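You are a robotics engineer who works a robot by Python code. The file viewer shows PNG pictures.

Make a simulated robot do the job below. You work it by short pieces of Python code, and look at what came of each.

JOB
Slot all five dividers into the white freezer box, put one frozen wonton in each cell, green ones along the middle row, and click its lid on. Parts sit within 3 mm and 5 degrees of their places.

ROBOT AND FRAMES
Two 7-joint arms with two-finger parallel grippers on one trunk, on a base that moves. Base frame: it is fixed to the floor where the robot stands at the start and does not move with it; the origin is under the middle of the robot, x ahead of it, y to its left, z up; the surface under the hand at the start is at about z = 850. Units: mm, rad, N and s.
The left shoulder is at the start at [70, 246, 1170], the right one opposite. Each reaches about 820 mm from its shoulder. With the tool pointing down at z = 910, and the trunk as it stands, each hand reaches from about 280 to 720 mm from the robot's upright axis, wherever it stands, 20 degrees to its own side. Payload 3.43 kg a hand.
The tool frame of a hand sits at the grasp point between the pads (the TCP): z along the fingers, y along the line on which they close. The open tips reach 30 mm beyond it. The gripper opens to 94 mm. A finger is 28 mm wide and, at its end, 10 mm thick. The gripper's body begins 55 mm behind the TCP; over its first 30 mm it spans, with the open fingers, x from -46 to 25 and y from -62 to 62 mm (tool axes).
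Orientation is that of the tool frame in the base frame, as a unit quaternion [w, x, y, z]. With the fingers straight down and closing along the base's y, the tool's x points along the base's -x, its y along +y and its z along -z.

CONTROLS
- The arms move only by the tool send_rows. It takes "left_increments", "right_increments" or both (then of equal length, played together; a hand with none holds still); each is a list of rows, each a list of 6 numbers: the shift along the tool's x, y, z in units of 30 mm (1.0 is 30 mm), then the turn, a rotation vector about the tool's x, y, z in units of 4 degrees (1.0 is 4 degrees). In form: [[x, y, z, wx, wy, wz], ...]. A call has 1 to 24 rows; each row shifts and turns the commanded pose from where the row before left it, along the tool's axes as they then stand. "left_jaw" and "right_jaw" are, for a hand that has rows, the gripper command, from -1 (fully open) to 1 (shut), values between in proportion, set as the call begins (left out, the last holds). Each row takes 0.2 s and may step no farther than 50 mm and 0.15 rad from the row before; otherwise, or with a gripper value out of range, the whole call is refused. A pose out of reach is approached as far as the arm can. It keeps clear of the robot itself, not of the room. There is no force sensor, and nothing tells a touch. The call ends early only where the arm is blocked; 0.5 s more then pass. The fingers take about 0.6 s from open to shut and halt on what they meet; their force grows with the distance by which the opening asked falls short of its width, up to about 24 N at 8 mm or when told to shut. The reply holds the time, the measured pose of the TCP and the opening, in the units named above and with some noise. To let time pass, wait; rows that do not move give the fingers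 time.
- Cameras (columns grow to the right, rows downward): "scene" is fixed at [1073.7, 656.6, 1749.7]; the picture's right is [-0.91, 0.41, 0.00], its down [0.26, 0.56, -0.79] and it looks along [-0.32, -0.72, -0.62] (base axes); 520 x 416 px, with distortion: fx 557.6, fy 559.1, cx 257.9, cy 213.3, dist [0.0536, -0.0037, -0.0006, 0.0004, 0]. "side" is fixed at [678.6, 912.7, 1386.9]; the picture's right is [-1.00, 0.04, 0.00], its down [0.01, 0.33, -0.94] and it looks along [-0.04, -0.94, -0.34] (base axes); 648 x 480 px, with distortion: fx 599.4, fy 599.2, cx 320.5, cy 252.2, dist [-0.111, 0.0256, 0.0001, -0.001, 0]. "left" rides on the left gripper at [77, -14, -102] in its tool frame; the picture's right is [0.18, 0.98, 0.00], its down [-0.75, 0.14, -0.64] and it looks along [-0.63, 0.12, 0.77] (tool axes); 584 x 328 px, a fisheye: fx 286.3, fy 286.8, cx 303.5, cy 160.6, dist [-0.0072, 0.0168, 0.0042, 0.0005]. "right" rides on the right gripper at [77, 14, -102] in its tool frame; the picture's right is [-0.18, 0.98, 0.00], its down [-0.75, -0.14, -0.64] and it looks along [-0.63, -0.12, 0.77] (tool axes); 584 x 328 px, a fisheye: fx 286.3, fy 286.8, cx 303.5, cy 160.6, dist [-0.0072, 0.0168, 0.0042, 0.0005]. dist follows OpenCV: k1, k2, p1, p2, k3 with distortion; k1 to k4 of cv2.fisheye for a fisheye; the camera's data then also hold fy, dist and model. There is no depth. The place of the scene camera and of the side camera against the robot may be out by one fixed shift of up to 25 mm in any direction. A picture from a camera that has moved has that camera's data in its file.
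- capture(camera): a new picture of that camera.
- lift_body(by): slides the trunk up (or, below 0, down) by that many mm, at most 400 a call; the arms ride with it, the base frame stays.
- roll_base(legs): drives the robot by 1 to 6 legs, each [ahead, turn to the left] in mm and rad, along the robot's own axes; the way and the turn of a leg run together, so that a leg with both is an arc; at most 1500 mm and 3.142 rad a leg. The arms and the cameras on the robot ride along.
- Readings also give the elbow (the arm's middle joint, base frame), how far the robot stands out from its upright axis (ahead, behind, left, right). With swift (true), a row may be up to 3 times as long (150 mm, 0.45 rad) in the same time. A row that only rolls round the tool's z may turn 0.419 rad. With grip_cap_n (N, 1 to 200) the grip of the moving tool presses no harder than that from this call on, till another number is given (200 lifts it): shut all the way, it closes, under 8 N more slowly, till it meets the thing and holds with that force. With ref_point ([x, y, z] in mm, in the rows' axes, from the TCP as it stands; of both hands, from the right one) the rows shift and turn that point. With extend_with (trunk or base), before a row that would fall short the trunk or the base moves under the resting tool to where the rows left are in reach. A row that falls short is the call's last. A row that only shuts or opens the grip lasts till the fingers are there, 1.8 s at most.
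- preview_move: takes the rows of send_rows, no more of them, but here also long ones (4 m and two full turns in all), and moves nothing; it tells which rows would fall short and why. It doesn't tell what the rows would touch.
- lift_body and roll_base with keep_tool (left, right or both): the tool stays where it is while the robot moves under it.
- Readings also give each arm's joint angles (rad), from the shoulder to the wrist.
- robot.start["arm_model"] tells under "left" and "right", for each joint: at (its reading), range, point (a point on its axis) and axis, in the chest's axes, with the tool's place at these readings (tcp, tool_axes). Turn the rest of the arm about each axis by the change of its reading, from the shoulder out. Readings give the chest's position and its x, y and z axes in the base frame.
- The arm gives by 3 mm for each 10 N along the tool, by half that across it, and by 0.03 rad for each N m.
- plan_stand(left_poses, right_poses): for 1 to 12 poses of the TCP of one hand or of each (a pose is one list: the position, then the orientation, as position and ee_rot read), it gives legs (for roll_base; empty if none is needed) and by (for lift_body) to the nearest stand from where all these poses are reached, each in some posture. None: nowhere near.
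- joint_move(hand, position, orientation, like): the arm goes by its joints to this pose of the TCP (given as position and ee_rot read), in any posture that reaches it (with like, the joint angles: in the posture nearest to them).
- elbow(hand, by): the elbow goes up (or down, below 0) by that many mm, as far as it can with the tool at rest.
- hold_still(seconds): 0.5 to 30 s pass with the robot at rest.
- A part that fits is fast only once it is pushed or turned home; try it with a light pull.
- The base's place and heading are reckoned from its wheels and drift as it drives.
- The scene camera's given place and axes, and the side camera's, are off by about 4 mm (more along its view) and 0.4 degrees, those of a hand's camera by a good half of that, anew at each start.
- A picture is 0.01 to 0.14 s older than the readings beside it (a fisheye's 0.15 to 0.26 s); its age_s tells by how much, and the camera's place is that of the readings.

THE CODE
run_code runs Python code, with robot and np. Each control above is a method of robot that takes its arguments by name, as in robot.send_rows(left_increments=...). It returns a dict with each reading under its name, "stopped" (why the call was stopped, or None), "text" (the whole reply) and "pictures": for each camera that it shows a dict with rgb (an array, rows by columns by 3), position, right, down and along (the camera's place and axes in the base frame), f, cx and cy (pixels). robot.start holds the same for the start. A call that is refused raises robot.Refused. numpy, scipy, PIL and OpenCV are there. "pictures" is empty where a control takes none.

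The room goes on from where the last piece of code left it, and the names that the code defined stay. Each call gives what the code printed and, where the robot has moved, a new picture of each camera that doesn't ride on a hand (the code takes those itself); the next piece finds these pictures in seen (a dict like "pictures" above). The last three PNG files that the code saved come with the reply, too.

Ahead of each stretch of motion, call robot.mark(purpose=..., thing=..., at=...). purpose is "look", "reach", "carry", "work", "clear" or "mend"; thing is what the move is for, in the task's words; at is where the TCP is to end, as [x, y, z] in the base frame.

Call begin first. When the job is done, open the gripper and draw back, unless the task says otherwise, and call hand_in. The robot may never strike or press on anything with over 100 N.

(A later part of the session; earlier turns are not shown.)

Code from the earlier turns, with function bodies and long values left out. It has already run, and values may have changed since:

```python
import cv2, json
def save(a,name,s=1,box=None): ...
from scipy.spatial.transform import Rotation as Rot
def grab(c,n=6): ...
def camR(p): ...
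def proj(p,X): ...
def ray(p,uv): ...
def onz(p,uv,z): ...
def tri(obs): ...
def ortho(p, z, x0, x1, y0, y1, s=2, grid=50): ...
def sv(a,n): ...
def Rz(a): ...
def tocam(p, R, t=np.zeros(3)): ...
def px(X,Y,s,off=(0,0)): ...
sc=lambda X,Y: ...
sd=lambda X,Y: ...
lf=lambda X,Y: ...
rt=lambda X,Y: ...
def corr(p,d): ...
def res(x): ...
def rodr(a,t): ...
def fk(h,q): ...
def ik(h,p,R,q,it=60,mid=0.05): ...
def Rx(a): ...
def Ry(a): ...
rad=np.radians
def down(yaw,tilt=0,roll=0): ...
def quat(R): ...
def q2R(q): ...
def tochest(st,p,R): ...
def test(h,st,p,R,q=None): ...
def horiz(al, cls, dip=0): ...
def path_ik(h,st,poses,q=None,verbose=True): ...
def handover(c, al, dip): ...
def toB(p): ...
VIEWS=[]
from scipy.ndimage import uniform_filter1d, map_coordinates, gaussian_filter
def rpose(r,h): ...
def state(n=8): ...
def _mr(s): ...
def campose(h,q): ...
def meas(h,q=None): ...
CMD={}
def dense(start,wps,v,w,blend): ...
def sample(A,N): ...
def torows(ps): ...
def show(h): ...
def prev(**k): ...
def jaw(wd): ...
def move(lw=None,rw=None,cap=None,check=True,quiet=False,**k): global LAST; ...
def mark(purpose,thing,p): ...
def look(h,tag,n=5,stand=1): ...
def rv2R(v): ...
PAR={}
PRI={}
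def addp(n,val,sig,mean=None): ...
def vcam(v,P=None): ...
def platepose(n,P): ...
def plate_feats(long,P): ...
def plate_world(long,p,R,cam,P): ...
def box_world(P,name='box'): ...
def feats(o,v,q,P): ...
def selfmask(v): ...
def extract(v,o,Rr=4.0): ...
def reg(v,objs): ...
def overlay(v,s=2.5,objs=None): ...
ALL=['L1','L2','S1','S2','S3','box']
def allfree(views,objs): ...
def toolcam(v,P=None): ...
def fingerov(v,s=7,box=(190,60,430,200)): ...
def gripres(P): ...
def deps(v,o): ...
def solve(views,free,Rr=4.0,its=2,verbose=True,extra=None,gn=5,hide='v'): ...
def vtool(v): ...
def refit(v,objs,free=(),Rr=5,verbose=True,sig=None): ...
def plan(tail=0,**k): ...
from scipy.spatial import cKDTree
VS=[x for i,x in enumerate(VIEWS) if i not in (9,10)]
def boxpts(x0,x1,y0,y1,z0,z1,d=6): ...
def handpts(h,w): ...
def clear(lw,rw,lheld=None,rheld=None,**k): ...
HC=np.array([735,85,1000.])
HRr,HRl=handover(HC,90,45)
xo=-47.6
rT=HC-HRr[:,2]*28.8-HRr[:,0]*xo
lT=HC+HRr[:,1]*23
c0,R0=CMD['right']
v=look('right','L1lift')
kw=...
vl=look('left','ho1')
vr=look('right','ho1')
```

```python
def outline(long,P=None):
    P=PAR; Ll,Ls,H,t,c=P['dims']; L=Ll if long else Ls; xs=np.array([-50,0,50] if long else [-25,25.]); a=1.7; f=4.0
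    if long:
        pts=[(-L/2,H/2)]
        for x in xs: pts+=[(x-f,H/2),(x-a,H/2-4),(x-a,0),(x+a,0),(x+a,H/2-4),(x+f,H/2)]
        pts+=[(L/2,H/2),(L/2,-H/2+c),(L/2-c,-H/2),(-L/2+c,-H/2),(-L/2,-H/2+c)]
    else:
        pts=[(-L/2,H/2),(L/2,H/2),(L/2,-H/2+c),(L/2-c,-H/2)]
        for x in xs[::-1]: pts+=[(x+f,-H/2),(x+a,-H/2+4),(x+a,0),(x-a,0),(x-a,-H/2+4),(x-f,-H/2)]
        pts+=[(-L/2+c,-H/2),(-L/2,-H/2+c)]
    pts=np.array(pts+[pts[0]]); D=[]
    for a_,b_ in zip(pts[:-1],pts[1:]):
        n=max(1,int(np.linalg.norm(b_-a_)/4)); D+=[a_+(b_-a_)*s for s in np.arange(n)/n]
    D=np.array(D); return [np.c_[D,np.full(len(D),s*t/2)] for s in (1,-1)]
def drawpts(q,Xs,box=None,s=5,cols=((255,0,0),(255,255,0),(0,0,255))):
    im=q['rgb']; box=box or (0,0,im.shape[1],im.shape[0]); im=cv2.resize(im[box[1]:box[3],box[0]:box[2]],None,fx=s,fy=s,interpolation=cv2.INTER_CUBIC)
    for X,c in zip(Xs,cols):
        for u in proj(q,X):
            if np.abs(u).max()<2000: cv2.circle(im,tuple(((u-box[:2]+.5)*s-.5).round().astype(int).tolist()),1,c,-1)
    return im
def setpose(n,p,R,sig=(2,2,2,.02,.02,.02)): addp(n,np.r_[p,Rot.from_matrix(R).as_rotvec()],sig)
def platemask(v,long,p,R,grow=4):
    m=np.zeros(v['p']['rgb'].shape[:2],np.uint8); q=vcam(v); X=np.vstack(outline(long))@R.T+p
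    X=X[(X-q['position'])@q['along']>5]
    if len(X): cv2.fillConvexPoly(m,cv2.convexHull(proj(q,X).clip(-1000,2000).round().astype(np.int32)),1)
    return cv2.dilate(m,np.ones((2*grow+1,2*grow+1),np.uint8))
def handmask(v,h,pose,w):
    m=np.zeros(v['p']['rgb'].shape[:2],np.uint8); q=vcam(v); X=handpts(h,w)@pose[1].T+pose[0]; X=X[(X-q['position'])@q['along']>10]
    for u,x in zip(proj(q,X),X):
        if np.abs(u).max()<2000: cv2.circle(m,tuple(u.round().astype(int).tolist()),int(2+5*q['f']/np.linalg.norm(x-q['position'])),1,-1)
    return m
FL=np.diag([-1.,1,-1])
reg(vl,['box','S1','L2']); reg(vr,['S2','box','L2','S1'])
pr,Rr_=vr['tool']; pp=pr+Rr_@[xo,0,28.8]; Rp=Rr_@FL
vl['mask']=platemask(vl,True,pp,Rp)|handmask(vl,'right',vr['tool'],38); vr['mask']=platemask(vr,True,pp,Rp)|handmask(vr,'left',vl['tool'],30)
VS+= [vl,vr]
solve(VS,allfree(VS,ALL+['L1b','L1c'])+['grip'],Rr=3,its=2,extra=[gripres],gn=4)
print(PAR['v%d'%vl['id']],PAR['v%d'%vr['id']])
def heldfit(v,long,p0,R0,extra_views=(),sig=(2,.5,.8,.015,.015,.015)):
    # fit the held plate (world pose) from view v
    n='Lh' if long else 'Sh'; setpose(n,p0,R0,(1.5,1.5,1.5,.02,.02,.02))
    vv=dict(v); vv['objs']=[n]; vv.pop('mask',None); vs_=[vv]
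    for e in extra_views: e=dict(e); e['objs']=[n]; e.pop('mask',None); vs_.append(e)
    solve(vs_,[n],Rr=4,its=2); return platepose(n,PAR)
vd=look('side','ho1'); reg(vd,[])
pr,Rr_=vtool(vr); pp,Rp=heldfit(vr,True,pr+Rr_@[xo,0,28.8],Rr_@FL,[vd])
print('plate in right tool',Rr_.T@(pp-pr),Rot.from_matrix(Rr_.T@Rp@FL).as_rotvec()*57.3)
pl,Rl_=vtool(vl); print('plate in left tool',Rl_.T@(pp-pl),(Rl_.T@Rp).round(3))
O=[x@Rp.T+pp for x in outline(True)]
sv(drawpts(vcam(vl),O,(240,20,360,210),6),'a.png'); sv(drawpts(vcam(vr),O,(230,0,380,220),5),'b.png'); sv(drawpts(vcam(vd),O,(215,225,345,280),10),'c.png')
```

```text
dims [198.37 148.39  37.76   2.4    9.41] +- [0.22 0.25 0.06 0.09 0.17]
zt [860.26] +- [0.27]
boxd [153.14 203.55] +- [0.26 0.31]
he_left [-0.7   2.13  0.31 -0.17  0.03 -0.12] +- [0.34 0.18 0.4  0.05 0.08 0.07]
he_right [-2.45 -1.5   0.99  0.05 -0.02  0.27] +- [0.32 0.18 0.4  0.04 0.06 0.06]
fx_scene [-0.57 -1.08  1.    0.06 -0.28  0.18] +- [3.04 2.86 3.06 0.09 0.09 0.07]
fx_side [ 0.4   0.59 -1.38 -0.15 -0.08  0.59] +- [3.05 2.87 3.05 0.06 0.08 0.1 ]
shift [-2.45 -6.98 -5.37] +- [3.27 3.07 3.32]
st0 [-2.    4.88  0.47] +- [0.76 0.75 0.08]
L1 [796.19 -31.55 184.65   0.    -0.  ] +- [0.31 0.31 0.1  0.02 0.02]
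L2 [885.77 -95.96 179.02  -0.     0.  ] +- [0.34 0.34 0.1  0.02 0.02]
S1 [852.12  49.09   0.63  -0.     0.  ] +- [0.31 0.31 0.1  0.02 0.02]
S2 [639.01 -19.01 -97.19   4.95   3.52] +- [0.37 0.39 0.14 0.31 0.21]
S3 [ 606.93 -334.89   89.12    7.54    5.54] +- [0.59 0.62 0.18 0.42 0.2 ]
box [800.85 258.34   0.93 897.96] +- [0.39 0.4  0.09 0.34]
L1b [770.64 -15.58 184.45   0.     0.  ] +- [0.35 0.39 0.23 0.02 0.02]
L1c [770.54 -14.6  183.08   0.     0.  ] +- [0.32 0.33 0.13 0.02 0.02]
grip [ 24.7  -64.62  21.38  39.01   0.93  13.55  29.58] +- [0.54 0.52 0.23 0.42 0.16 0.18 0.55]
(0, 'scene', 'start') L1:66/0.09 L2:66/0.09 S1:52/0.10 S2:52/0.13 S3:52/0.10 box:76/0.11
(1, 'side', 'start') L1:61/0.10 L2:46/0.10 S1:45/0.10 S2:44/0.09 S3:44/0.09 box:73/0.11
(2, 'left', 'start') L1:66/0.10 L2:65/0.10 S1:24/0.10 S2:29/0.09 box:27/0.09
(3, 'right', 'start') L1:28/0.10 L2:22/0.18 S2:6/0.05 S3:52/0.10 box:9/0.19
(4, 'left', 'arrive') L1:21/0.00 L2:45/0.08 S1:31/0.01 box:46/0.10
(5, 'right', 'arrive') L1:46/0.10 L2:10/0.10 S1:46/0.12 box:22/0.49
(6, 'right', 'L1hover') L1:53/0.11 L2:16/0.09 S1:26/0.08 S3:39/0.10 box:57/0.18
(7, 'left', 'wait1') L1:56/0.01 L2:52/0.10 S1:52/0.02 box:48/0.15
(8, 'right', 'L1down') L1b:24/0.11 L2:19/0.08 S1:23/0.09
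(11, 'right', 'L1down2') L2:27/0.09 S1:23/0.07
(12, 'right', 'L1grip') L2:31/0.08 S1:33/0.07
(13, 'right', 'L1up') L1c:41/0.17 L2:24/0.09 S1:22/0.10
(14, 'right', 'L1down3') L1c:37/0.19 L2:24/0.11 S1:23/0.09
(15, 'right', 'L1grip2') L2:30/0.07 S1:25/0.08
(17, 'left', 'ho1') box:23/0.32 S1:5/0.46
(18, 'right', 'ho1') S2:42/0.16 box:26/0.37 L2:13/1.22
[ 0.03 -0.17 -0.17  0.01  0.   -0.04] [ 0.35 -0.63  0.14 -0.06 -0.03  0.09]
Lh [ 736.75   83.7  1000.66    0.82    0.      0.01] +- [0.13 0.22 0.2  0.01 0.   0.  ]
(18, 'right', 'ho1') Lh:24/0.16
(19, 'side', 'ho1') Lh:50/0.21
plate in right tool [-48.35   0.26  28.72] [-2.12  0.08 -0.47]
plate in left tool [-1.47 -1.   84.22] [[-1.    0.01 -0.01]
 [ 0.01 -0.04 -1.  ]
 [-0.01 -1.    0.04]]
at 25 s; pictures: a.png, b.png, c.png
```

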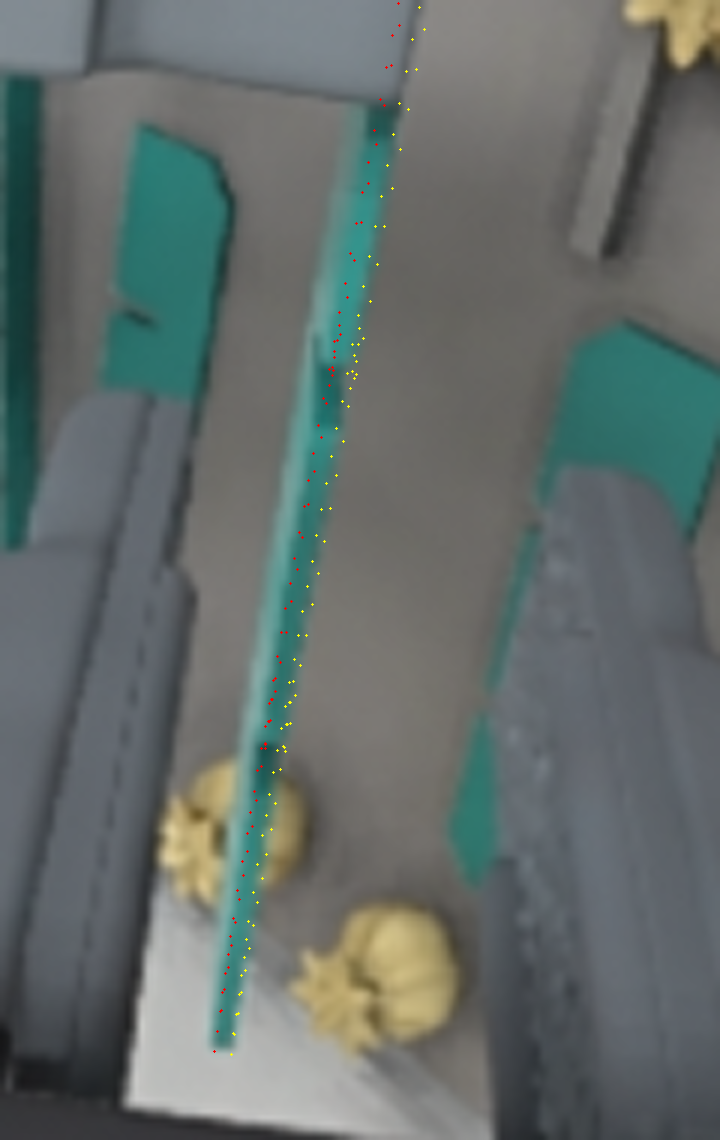

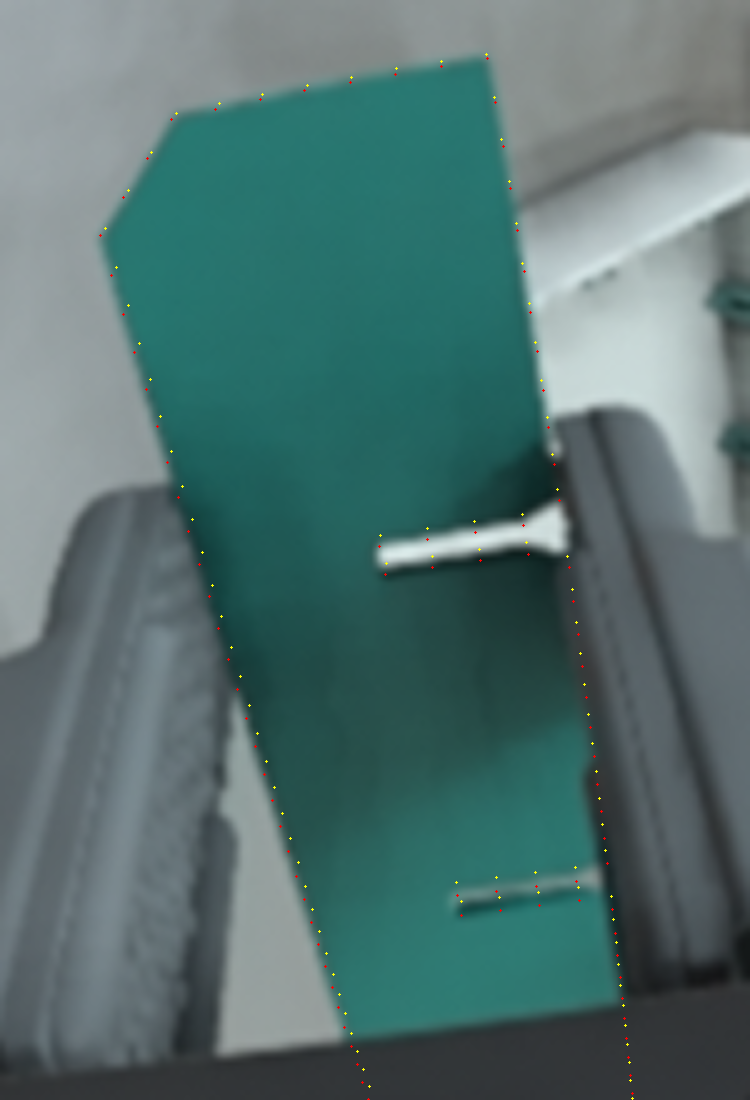

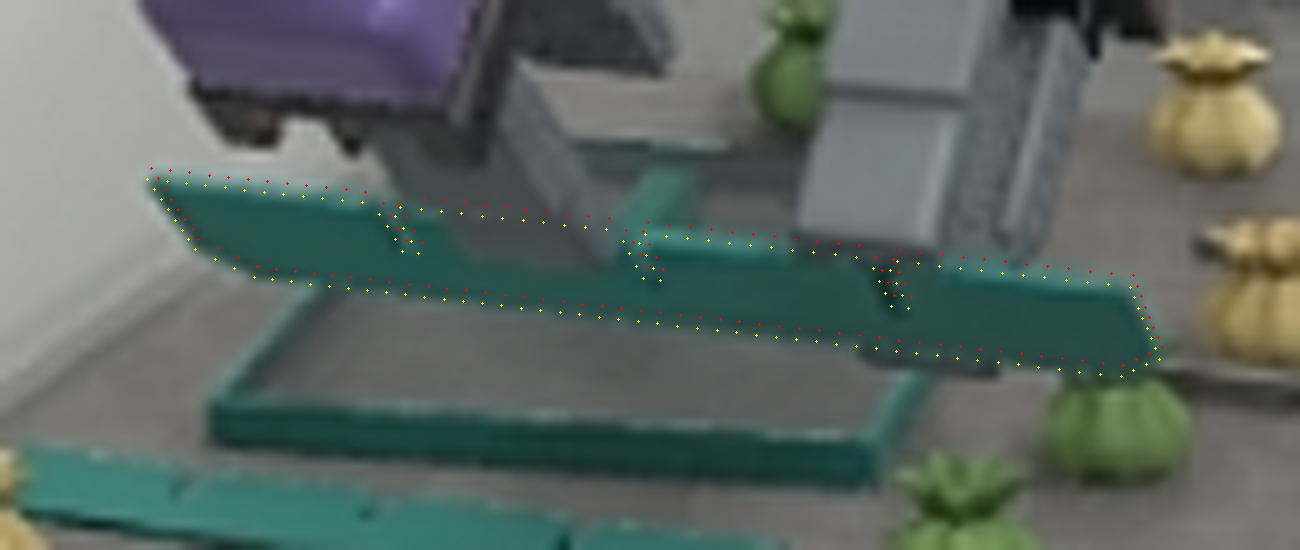

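```python
def inhand(v,long,x0,z0=28.8):
    # held plate in the right tool frame, from the right camera
    n='Lh' if long else 'Sh'; pr,Rr_=vtool(v); p0=pr+Rr_@[x0,0,z0]; R0=Rr_@FL; setpose(n,p0,R0,(9,9,9,.2,.2,.2))
    def ex(P):
        p,R=platepose(n,P); return np.r_[Rr_.T@(p-p0)/[3,.7,1.0],Rot.from_matrix(Rr_.T@R@FL).as_rotvec()/[.008,.02,.015]]
    vv=dict(v); vv['objs']=[n]; vv.pop('mask',None); solve([vv],[n],Rr=5,its=2,extra=[ex]); pp,Rp=platepose(n,PAR)
    print('plate in right tool',Rr_.T@(pp-pr),Rot.from_matrix(Rr_.T@Rp@FL).as_rotvec()*57.3); return pp,Rp
pp,Rp=inhand(vr,True,xo)
print('plate in left tool',Rl_.T@(pp-pl),(Rl_.T@Rp).round(3))
def lefttarget(vl,pp,Rp,dy=0,depth=23,dx=0):
    pl,Rl_=vtool(vl); x=-Rp[:,0]; z=-Rp[:,1]; R=np.c_[x,np.cross(z,x),z]; p=pp-z*depth+R[:,1]*dy+x*dx
    c,Rc=vl['cmd']; return c+(p-pl),R@Rl_.T@Rc
O=[x@Rp.T+pp for x in outline(True)]
sv(drawpts(vcam(vl),O,(240,20,360,210),6),'a.png')
```

```text
Lh [737.01  84.2  999.96   0.79   0.     0.01] +- [0.19 0.23 0.32 0.01 0.01 0.  ]
(18, 'right', 'ho1') Lh:24/0.15
plate in right tool [-48.62   0.11  29.57] [-0.01  0.01 -0.38]
plate in left tool [-1.74 -0.16 84.37] [[-1.    0.01 -0.  ]
 [ 0.    0.   -1.  ]
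 [-0.01 -1.   -0.  ]]
at 25 s; pictures: a.png
```

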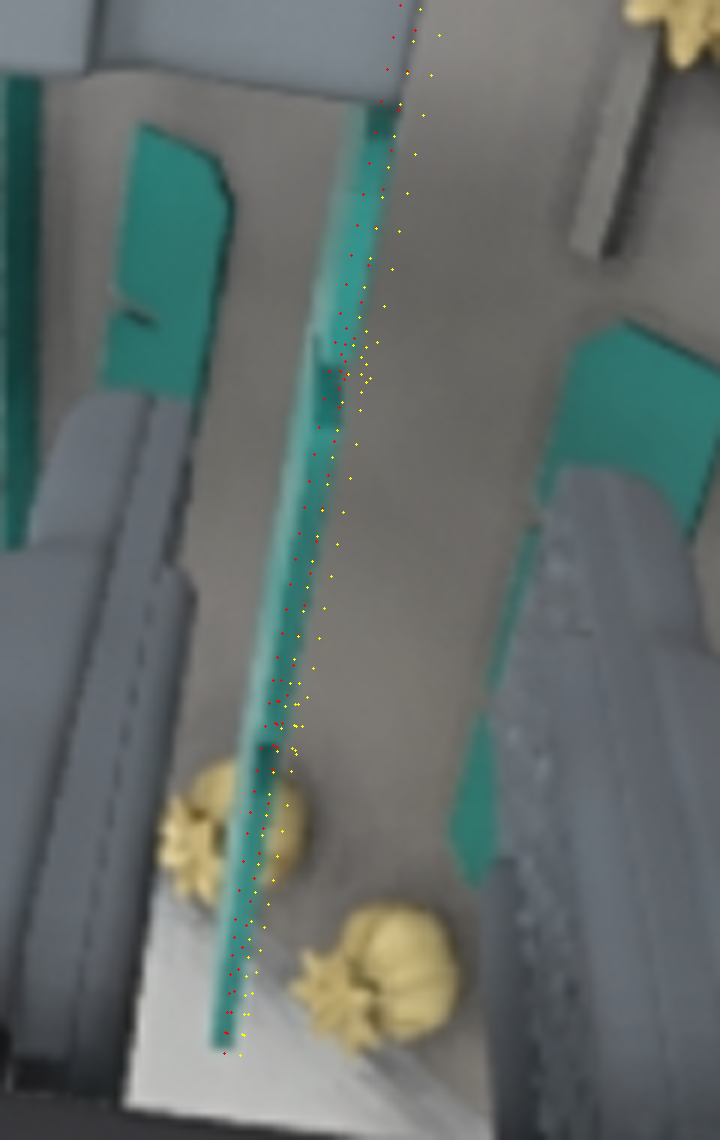

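```python
def edgeon(v,long,pp,Rp,xs=None):
    q=vcam(v); pl,Rl_=vtool(v); H,t=PAR['dims'][2:4]; im=v['p']['rgb'].astype(np.float32); teal=(im[...,1]+im[...,2])/2-im[...,0]; m=selfmask(v)
    L=PAR['dims'][0 if long else 1]; out={1:[],-1:[]}; ss=np.arange(-5,5.01,.05)
    for x in (np.arange(-22,L/2-14,4.) if xs is None else xs):
        for sd_,yy in ((1,H/2),(-1,-H/2)):
            X=pp+Rp@[x,yy,0]+Rl_[:,1]*sd_*t/2; uv=proj(q,X+ss[:,None]*Rl_[:,1])
            if uv[:,1].min()<1 or m[uv[:,1].round().astype(int).clip(0,327),uv[:,0].round().astype(int).clip(0,583)][60:140].any(): continue
            f=gaussian_filter(map_coordinates(teal,uv.T[::-1],order=1),5); g=-sd_*np.gradient(f); j=g.argmax()
            if g[j]>.3 and 5<j<len(ss)-5: out[sd_].append((x,ss[j]))
    res=[]
    for k in out:
        a=np.array(out[k]); print('side',k,len(a),np.median(a[:,1]).round(2),a[::3,1]); res.append(np.median(a[:,1]))
    return np.mean(res)
dy=edgeon(vl,True,pp,Rp); print(dy)
tp,tR=lefttarget(vl,pp,Rp,dy=dy); print(tp,lT)
clear(30,38,left=[(tp,tR)],v=25,blend=1.5)
mark('reach','long divider',tp)
move(left=[(tp,tR)],v=25,blend=1.5,tail=1)
vl2=look('left','ho1in'); vr2=look('right','ho1in'); reg(vl2,[]); reg(vr2,[])
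sv(drawpts(vcam(vl2),O,(220,0,400,210),5),'a.png'); save(vr2['p']['rgb'],'b.png',2.5)
```

```text
side 1 27 -2.05 [-2.35 -2.25 -2.25 -2.1  -2.05 -2.15 -2.1  -1.8  -1.75]
side -1 27 -3.2 [-3.65 -1.1  -1.   -3.55 -3.3  -3.2  -3.1  -3.   -3.05]
-2.6250000000000084
[ 736.47   99.84 1018.57] [ 735.    101.26 1016.26]
gap [24, 20, 18, 17, 17]
Lz [1021, 1015, 1000, 984, 979]
Rz [978, 978, 978, 978, 978]
umax [783, 783, 783, 783, 783]
5 rows: every row is in reach
t 25.9 chest z 1171.2
left at [ 736.3   99.7 1018.7] meas-cmd [-0.2 -0.1  0.1] rot [ 0.1   0.02 -0.02] w 29.5 q [2.241, 0.349, 0.7, 1.747, 0.246, -0.663, 0.262]
at 26 s; pictures: scene, side, a.png, b.png
```

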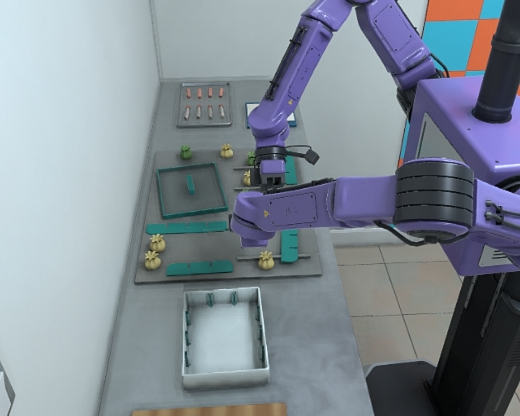

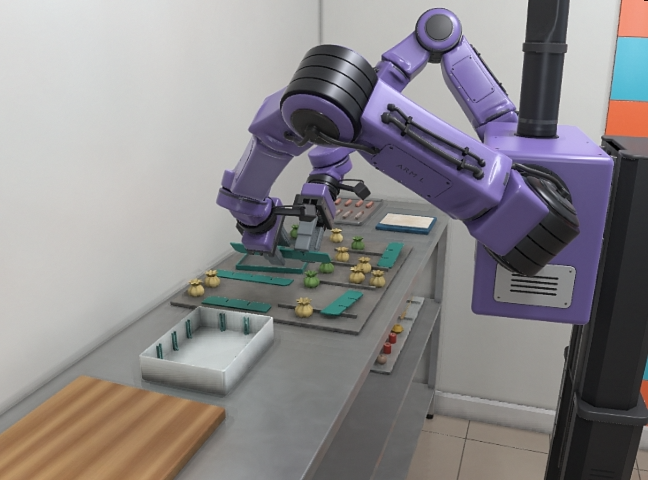

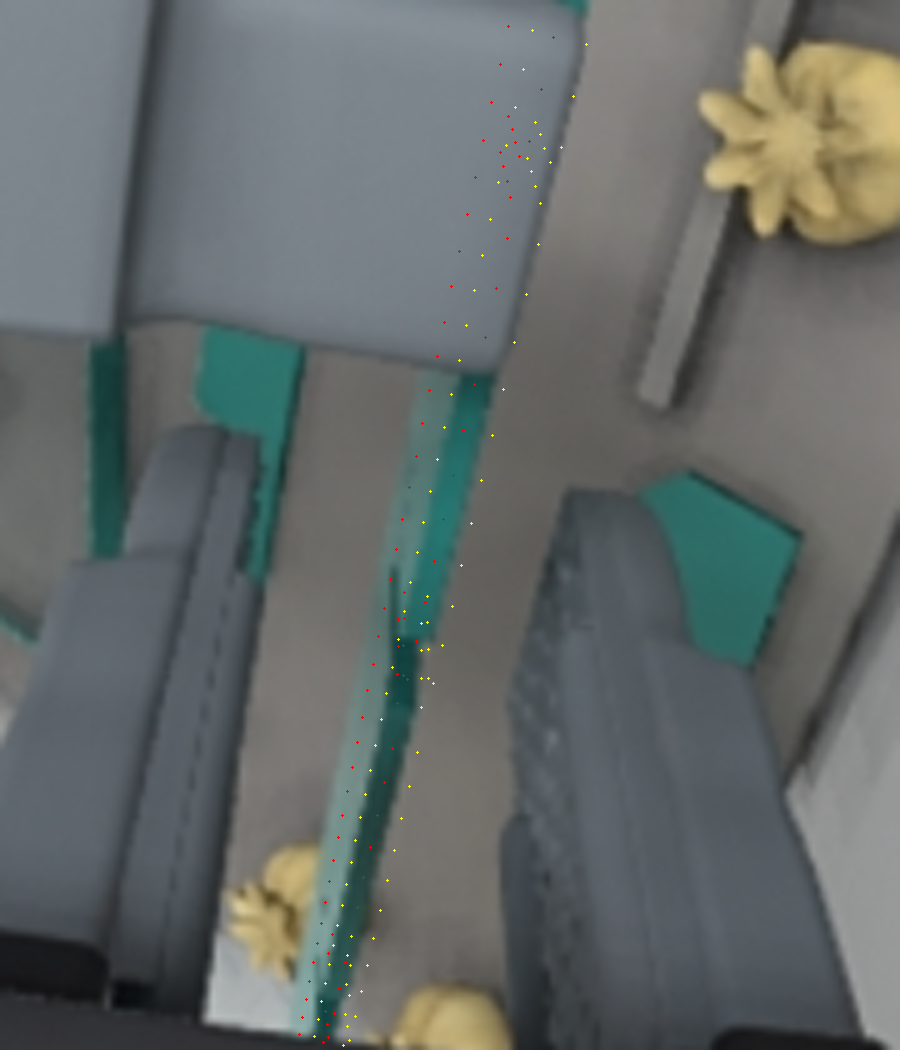

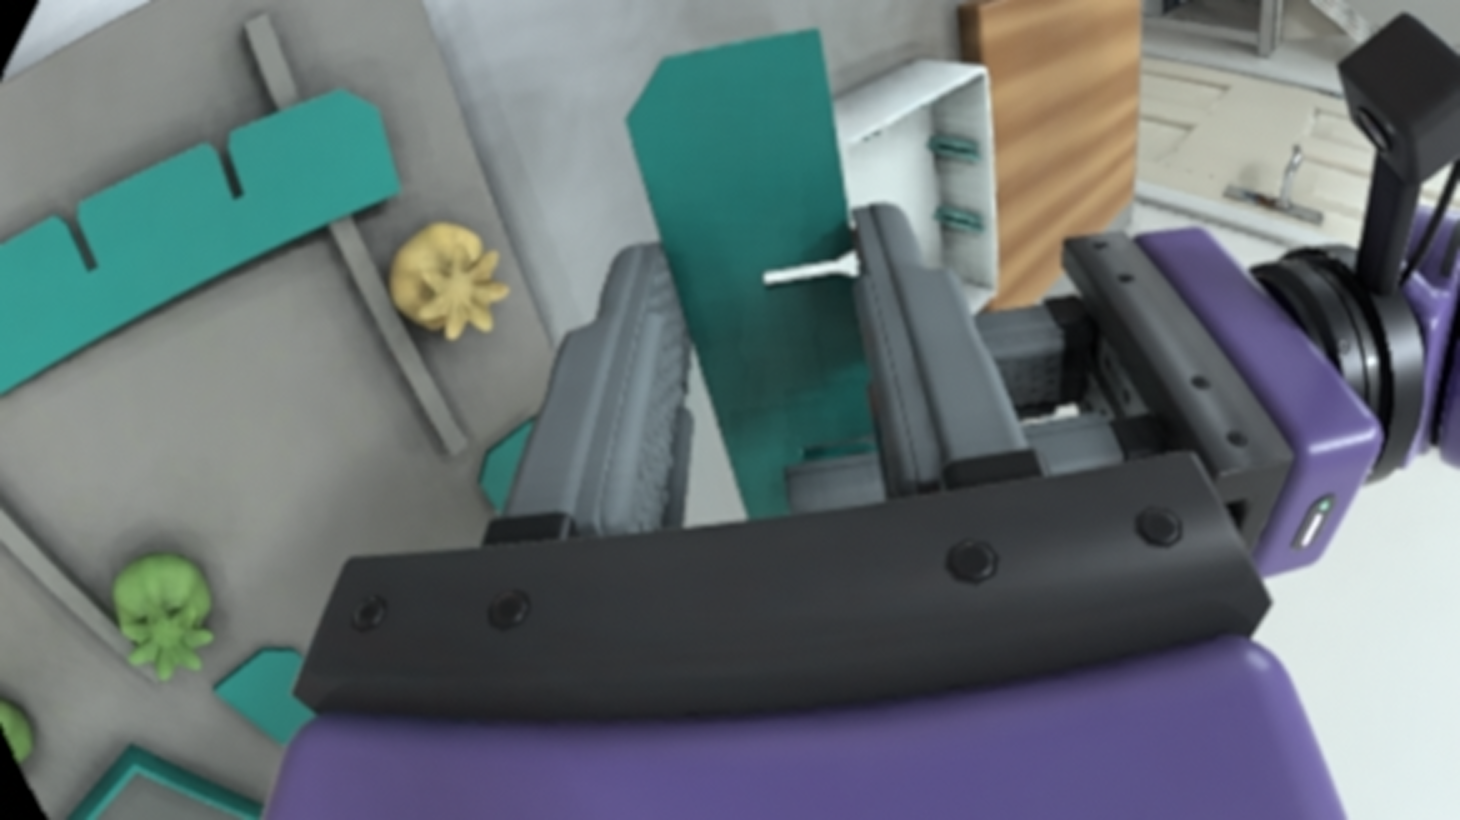

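```python
PRI['v%d'%vr['id']]=(np.zeros(6),np.array([3,3,3,.6,.6,.6])); PRI['v%d'%vl['id']]=(np.zeros(6),np.array([2,2,2,.4,.4,.4]))
for v_,o in ((vl2,['box','S1','L2']),(vr2,['S2','box','L2','S1'])):
    reg(v_,o); oth='right' if v_['cam']=='left' else 'left'
    v_['mask']=platemask(v_,True,pp,Rp,6)|handmask(v_,oth,(vr2 if oth=='right' else vl2)['tool'],38 if oth=='right' else 30)
PRI['v%d'%vl2['id']]=(np.zeros(6),np.array([1,1.5,1.5,.08,.08,.08]))
VS+=[vl2,vr2]
solve([vr],['v%d'%vr['id']],Rr=6,verbose=False)
solve(VS,allfree(VS,ALL+['L1b','L1c'])+['grip'],Rr=3,its=2,extra=[gripres],gn=4)
for v_ in (vl,vr,vl2,vr2): print(PAR['v%d'%v_['id']])
pp,Rp=inhand(vr2,True,xo); pl,Rl_=vtool(vl2); print('plate in left tool',Rl_.T@(pp-pl),(Rl_.T@Rp).round(3))
print(edgeon(vl2,True,pp,Rp,xs=np.arange(-22,45,3.)))
sv(overlay(vl2),'a.png'); sv(overlay(vr2),'b.png')
```

```text
dims [198.42 148.46  37.76   2.38   9.44] +- [0.21 0.24 0.06 0.09 0.17]
zt [860.18] +- [0.28]
boxd [153.22 203.48] +- [0.26 0.31]
he_left [-0.42  2.01  0.65 -0.19 -0.05 -0.17] +- [0.33 0.19 0.41 0.05 0.08 0.07]
he_right [-2.14 -1.49  1.31  0.02 -0.11  0.23] +- [0.32 0.18 0.4  0.04 0.06 0.06]
fx_scene [-0.93 -0.67  0.75  0.04 -0.28  0.28] +- [3.03 2.86 3.06 0.09 0.09 0.07]
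fx_side [ 0.66  0.07 -1.21 -0.17 -0.08  0.68] +- [3.04 2.87 3.05 0.06 0.08 0.1 ]
shift [-3.82 -8.3  -6.37] +- [3.26 3.06 3.3 ]
st0 [-1.87  3.97  0.57] +- [0.76 0.76 0.08]
L1 [796.41 -32.02 184.74   0.    -0.  ] +- [0.32 0.32 0.09 0.02 0.02]
L2 [886.   -96.24 179.12  -0.     0.  ] +- [0.34 0.34 0.1  0.02 0.02]
S1 [852.21  48.68   0.66  -0.     0.  ] +- [0.31 0.32 0.1  0.02 0.02]
S2 [639.61 -19.78 -96.83   4.93   3.62] +- [0.35 0.39 0.12 0.3  0.21]
S3 [ 607.82 -335.61   89.24    7.6     5.53] +- [0.58 0.62 0.18 0.41 0.19]
box [800.52 257.71   1.02 897.78] +- [0.39 0.4  0.09 0.35]
L1b [770.78 -16.   184.5    0.     0.  ] +- [0.35 0.4  0.23 0.02 0.02]
L1c [770.67 -15.05 183.14   0.     0.  ] +- [0.32 0.33 0.13 0.02 0.02]
grip [ 24.68 -64.18  21.49  39.2    0.96  13.58  29.98] +- [0.54 0.52 0.24 0.42 0.16 0.18 0.55]
(0, 'scene', 'start') L1:66/0.09 L2:66/0.09 S1:52/0.10 S2:52/0.11 S3:52/0.10 box:76/0.10
(1, 'side', 'start') L1:61/0.10 L2:46/0.10 S1:45/0.10 S2:44/0.10 S3:44/0.09 box:73/0.11
(2, 'left', 'start') L1:66/0.10 L2:65/0.10 S1:25/0.10 S2:29/0.10 box:27/0.09
(3, 'right', 'start') L1:28/0.11 L2:22/0.10 S2:6/0.08 S3:52/0.09 box:9/0.19
(4, 'left', 'arrive') L1:21/0.00 L2:45/0.00 S1:31/0.09 box:46/0.10
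(5, 'right', 'arrive') L1:46/0.10 L2:11/0.10 S1:46/0.10 box:22/0.51
(6, 'right', 'L1hover') L1:53/0.10 L2:16/0.00 S1:27/0.01 S3:39/0.11 box:57/0.12
(7, 'left', 'wait1') L1:56/0.01 L2:52/0.10 S1:52/0.09 box:48/0.12
(8, 'right', 'L1down') L1b:24/0.10 L2:19/0.02 S1:23/0.10
(11, 'right', 'L1down2') L2:27/0.09 S1:23/0.09
(12, 'right', 'L1grip') L2:31/0.09 S1:33/0.09
(13, 'right', 'L1up') L1c:41/0.11 L2:24/0.10 S1:22/0.10
(14, 'right', 'L1down3') L1c:37/0.19 L2:24/0.09 S1:23/0.08
(15, 'right', 'L1grip2') L2:30/0.09 S1:25/0.08
(17, 'left', 'ho1') box:25/0.20 S1:5/0.03
(18, 'right', 'ho1') S2:42/0.11 box:25/0.09 L2:13/0.09
(20, 'left', 'ho1in') box:18/0.44 S1:6/0.10
(21, 'right', 'ho1in') S2:42/0.10 box:24/0.10 L2:11/0.10
[-0.81 -1.42 -0.02 -0.06 -0.15 -0.31]
[-0.66 -0.49  0.36 -0.38 -0.44  0.45]
[ 1.17  2.02  0.7   0.02 -0.01 -0.01]
[-0.07  0.49  0.57  0.02 -0.02 -0.  ]
Lh [735.81  84.5  999.47   0.79  -0.     0.  ] +- [0.19 0.29 0.36 0.01 0.01 0.  ]
(21, 'right', 'ho1in') Lh:22/0.15
plate in right tool [-48.53   0.13  30.15] [ 0.03  0.13 -0.34]
plate in left tool [ 1.92  1.87 26.26] [[-1.   -0.01  0.01]
 [-0.01 -0.   -1.  ]
 [ 0.01 -1.    0.  ]]
side 1 23 -0.6 [-0.5  -0.55 -1.55 -0.6  -0.75 -0.55 -0.6  -0.6 ]
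side -1 21 3.25 [ 3.85  3.25  3.35 -0.85  2.55 -1.   -1.2 ]
1.324999999999978
at 26 s; pictures: a.png, b.png
```

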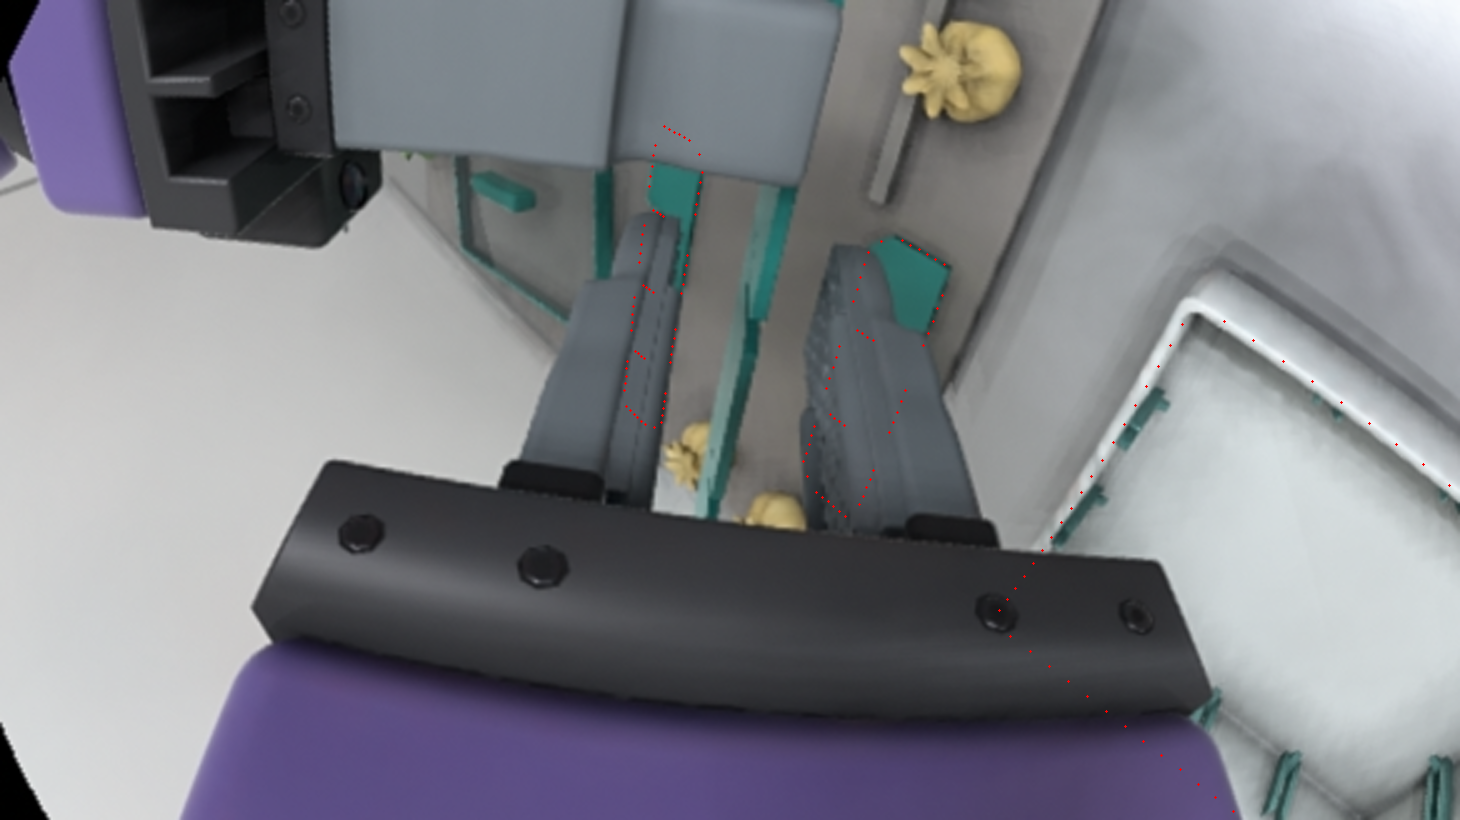

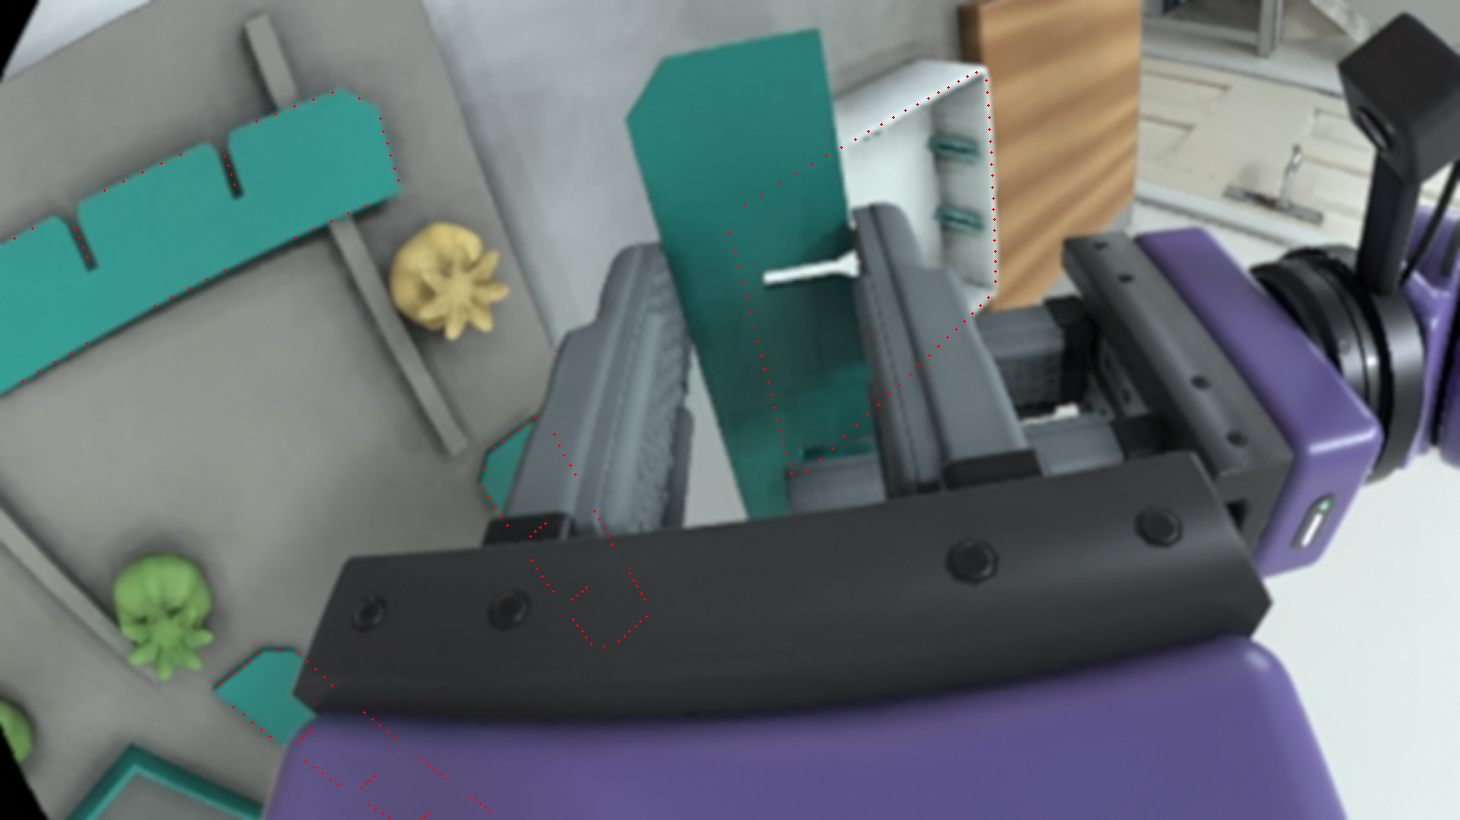

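```python
c,Rc=CMD['left']
move(left=[(c+Rc[:,1]*1.0,Rc)],lw=0,blend=.3,tail=2)
vl3=look('left','ho1closed'); vr3=look('right','ho1closed'); reg(vl3,['box','S1']); reg(vr3,['S2','box','L2'])
vl3['mask']=vl2['mask']; vr3['mask']=vr2['mask']; show('right')
save(vl3['p']['rgb'],'a.png',2.5); save(vr3['p']['rgb'],'b.png',2.5)
```

```text
t 26.6 chest z 1171.2
left at [ 737.5  101.2 1017.4] meas-cmd [ 1.   0.7 -0.5] rot [ 0.2  -0.14 -0.18] w 2.6 q [2.239, 0.351, 0.698, 1.747, 0.244, -0.661, 0.257]
right at [ 687.3   63.6 1020.2] meas-cmd [-0.1 -1.  -0.2] rot [-0.02  0.16 -0.11] w 37.6 q [2.611, 0.251, 0.304, 2.089, 0.977, -0.674, -0.325]
at 27 s; pictures: scene, side, a.png, b.png
```

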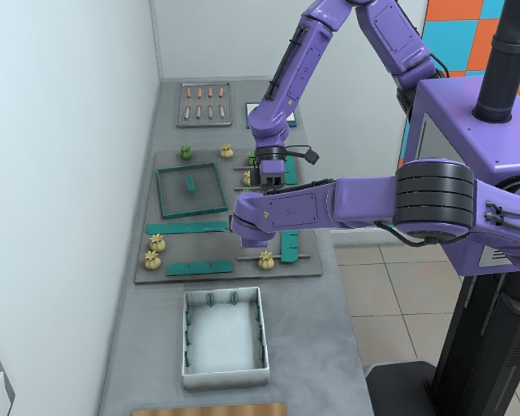

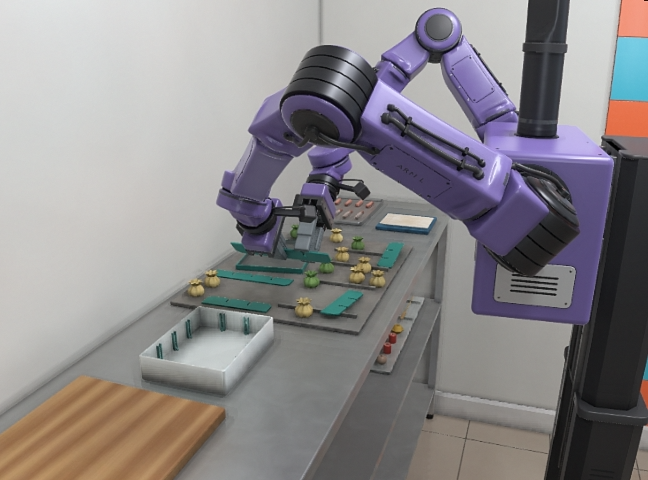

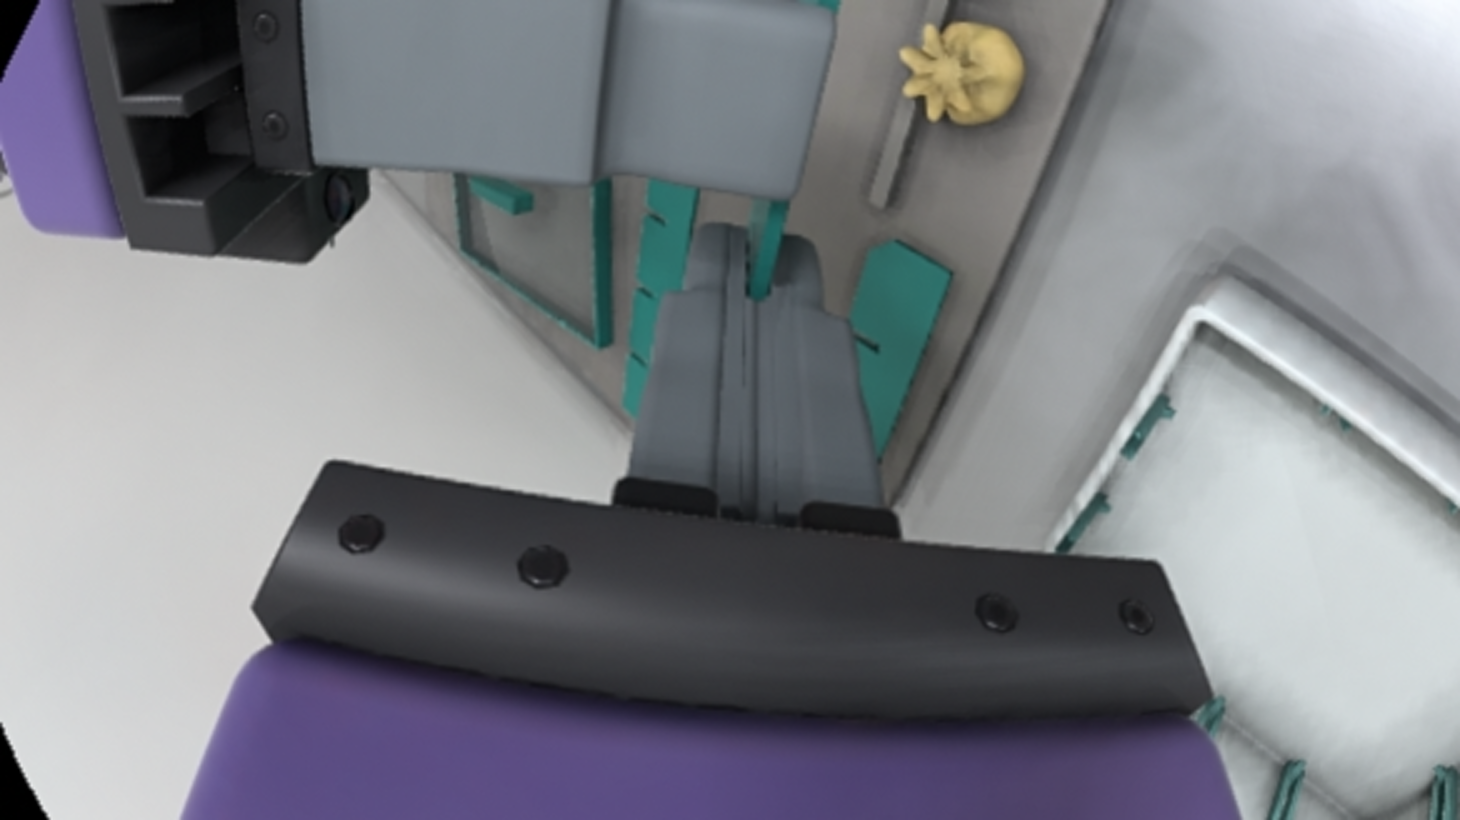

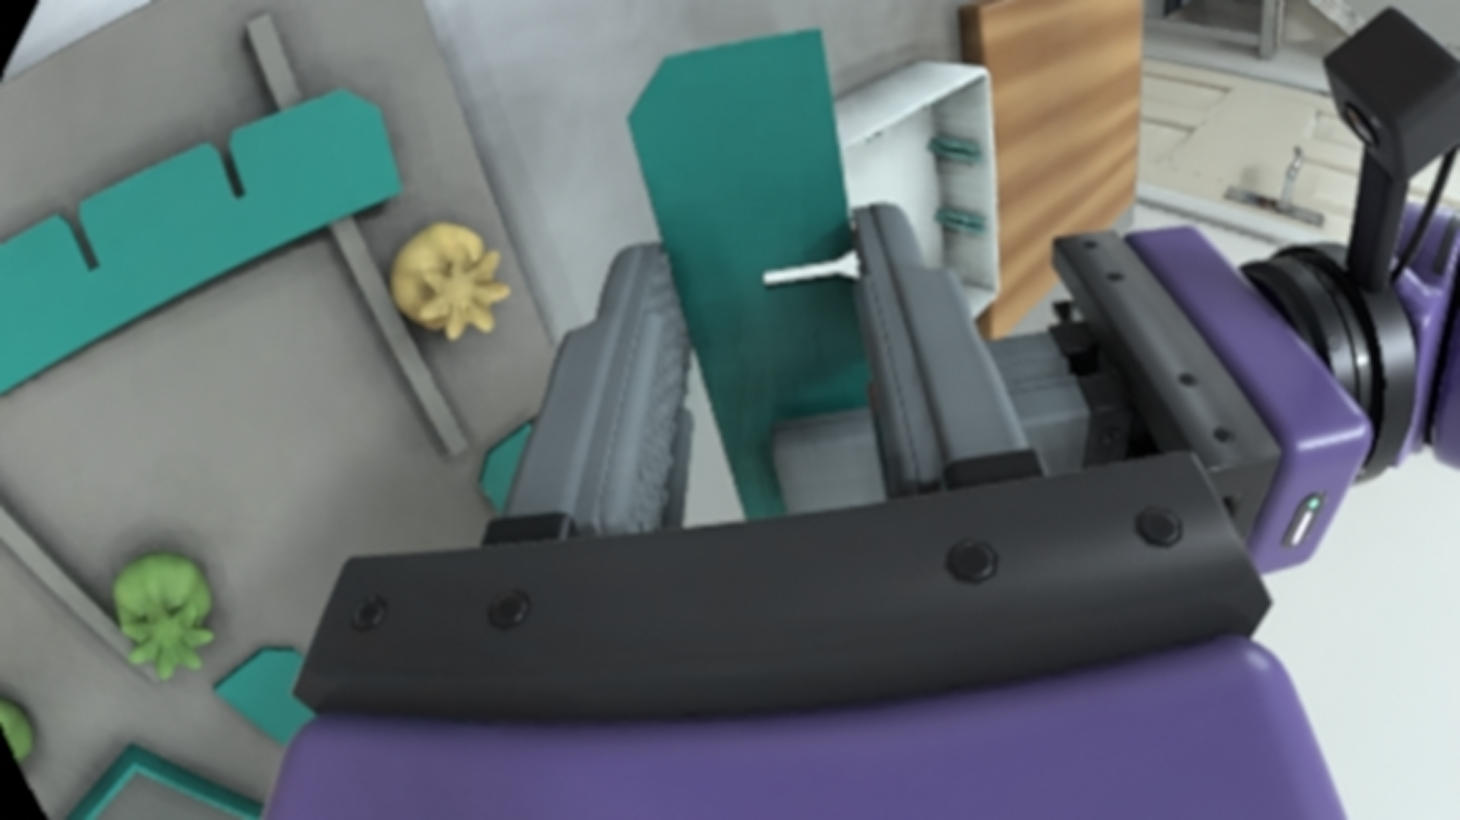

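```python
VS+=[vl3,vr3]
solve([vl3,vr3],['v%d'%vl3['id'],'v%d'%vr3['id']],Rr=4,hide=None)
pp,Rp=inhand(vr3,True,xo); pl,Rl_=vtool(vl3); INH=(Rl_.T@(pp-pl),Rl_.T@Rp); print('plate in left tool',INH[0],INH[1].round(3))
def boxp(a,b,z=0):
    B=PAR['box']; return Rz(rad(B[2]))@np.array([a,b,0.])+[B[0],B[1],z]
by=PAR['box'][2]
p,R=platepose('L2',PAR); gL2=p+R[:,0]*48; gL2[2]=889.7; print(gL2)
cr,Rr0=CMD['right']; cl,Rl0=CMD['left']
hov=boxp(25,0,950)
kw=dict(right=[(cr-Rr0[:,2]*45,Rr0,25),([770,-70,1030],down(90)),([gL2[0]+1,gL2[1]+.7,955],down(179.1))],
        left=[(cl-Rl0[:,2]*3,Rl0,1.2),(cl-Rl0[:,2]*40+[0,10,0],Rl0,30),([800,235,1010],down(-50,0,-8)),(hov+[0,0,12],down(by-90)),(hov,down(by-90),4)],w=0.149,blend=1.5,tail=2)
LH=boxpts(-99,99,-1.3,1.3,4,42,4)
clear(3,54,lheld=LH,**kw); prev(**kw)
```

```text
v22 [-0.48 -1.31 -0.42 -0.02  0.01  0.01] +- [0.27 0.25 0.52 0.06 0.06 0.05]
v23 [ 0.   -0.36  0.59  0.03 -0.02 -0.01] +- [0.17 0.18 0.23 0.04 0.06 0.04]
(22, 'left', 'ho1closed') box:20/0.46 S1:14/0.15
(23, 'right', 'ho1closed') S2:42/0.19 box:25/0.10 L2:11/0.09
Lh [ 735.86   83.66 1000.12    0.79   -0.01   -0.01] +- [0.19 0.43 0.58 0.01 0.01 0.  ]
(23, 'right', 'ho1closed') Lh:19/0.09
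plate in right tool [-48.53  -0.04  29.03] [-0.05 -0.68 -0.03]
plate in left tool [ 1.35  0.36 23.41] [[-1.   -0.01  0.01]
 [-0.01  0.   -1.  ]
 [ 0.01 -1.   -0.  ]]
[838.   -95.51 889.7 ]
gap [8, 8, 20, 27, 30, 40, 58, 81, 105, 123, 135, 147, 158, 168, 179, 186, 188, 183, 179, 178, 180, 184, 188, 191, 196, 201, 202, 202, 202]
Lz [987, 987, 987, 988, 991, 1000, 1009, 1007, 999, 992, 986, 981, 977, 973, 970, 968, 962, 953, 945, 937, 929, 922, 918, 914, 911, 909, 908, 908, 908]
Rz [972, 978, 993, 1002, 1001, 1000, 999, 998, 997, 997, 997, 998, 998, 999, 999, 996, 990, 983, 976, 969, 962, 955, 948, 941, 934, 927, 925, 925, 925]
umax [836, 836, 836, 836, 836, 836, 837, 841, 847, 852, 855, 863, 874, 882, 888, 891, 892, 891, 892, 892, 891, 906, 919, 931, 941, 947, 949, 949, 949]
28 rows: every row is in reach
at 27 s; pictures: scene, side
```

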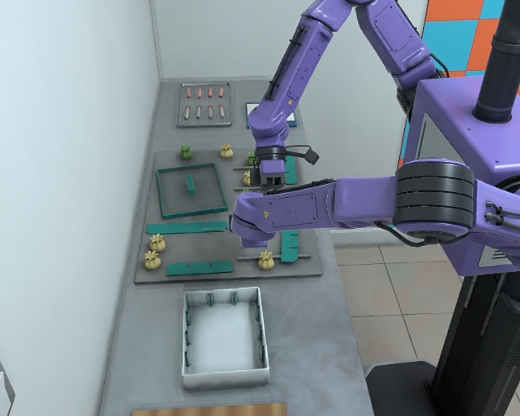

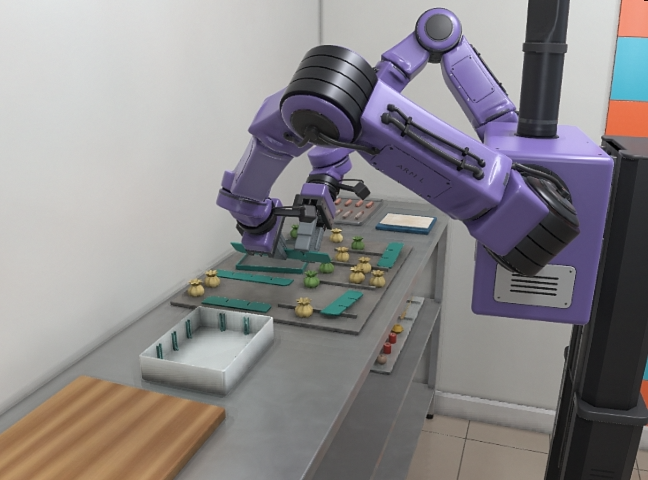

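```python
mark('clear','long divider',cr-Rr0[:,2]*50)
move(right=[(cr,Rr0)],rw=54,blend=.3,quiet=True)
move(right=[(cr-Rr0[:,2]*15,Rr0,20),(cr-Rr0[:,2]*50+[0,0,5],down(8,0,33))],blend=1.2,tail=1)
vr4=look('right','ho1back'); vl4=look('left','ho1back'); vd=look('side','ho1back')
save(vl4['p']['rgb'],'a.png',2.5); save(vr4['p']['rgb'],'b.png',2.5)
```

```text
5 rows: every row is in reach
t 28.8 chest z 1171.0
right at [ 687.5   27.9 1060.8] meas-cmd [ 0.1 -1.4  0.1] rot [-0.2   0.07 -0.04] w 53.6 q [2.798, 0.084, 0.206, 2.023, 0.846, -0.974, -0.065]
at 29 s; pictures: scene, side, a.png, b.png
```

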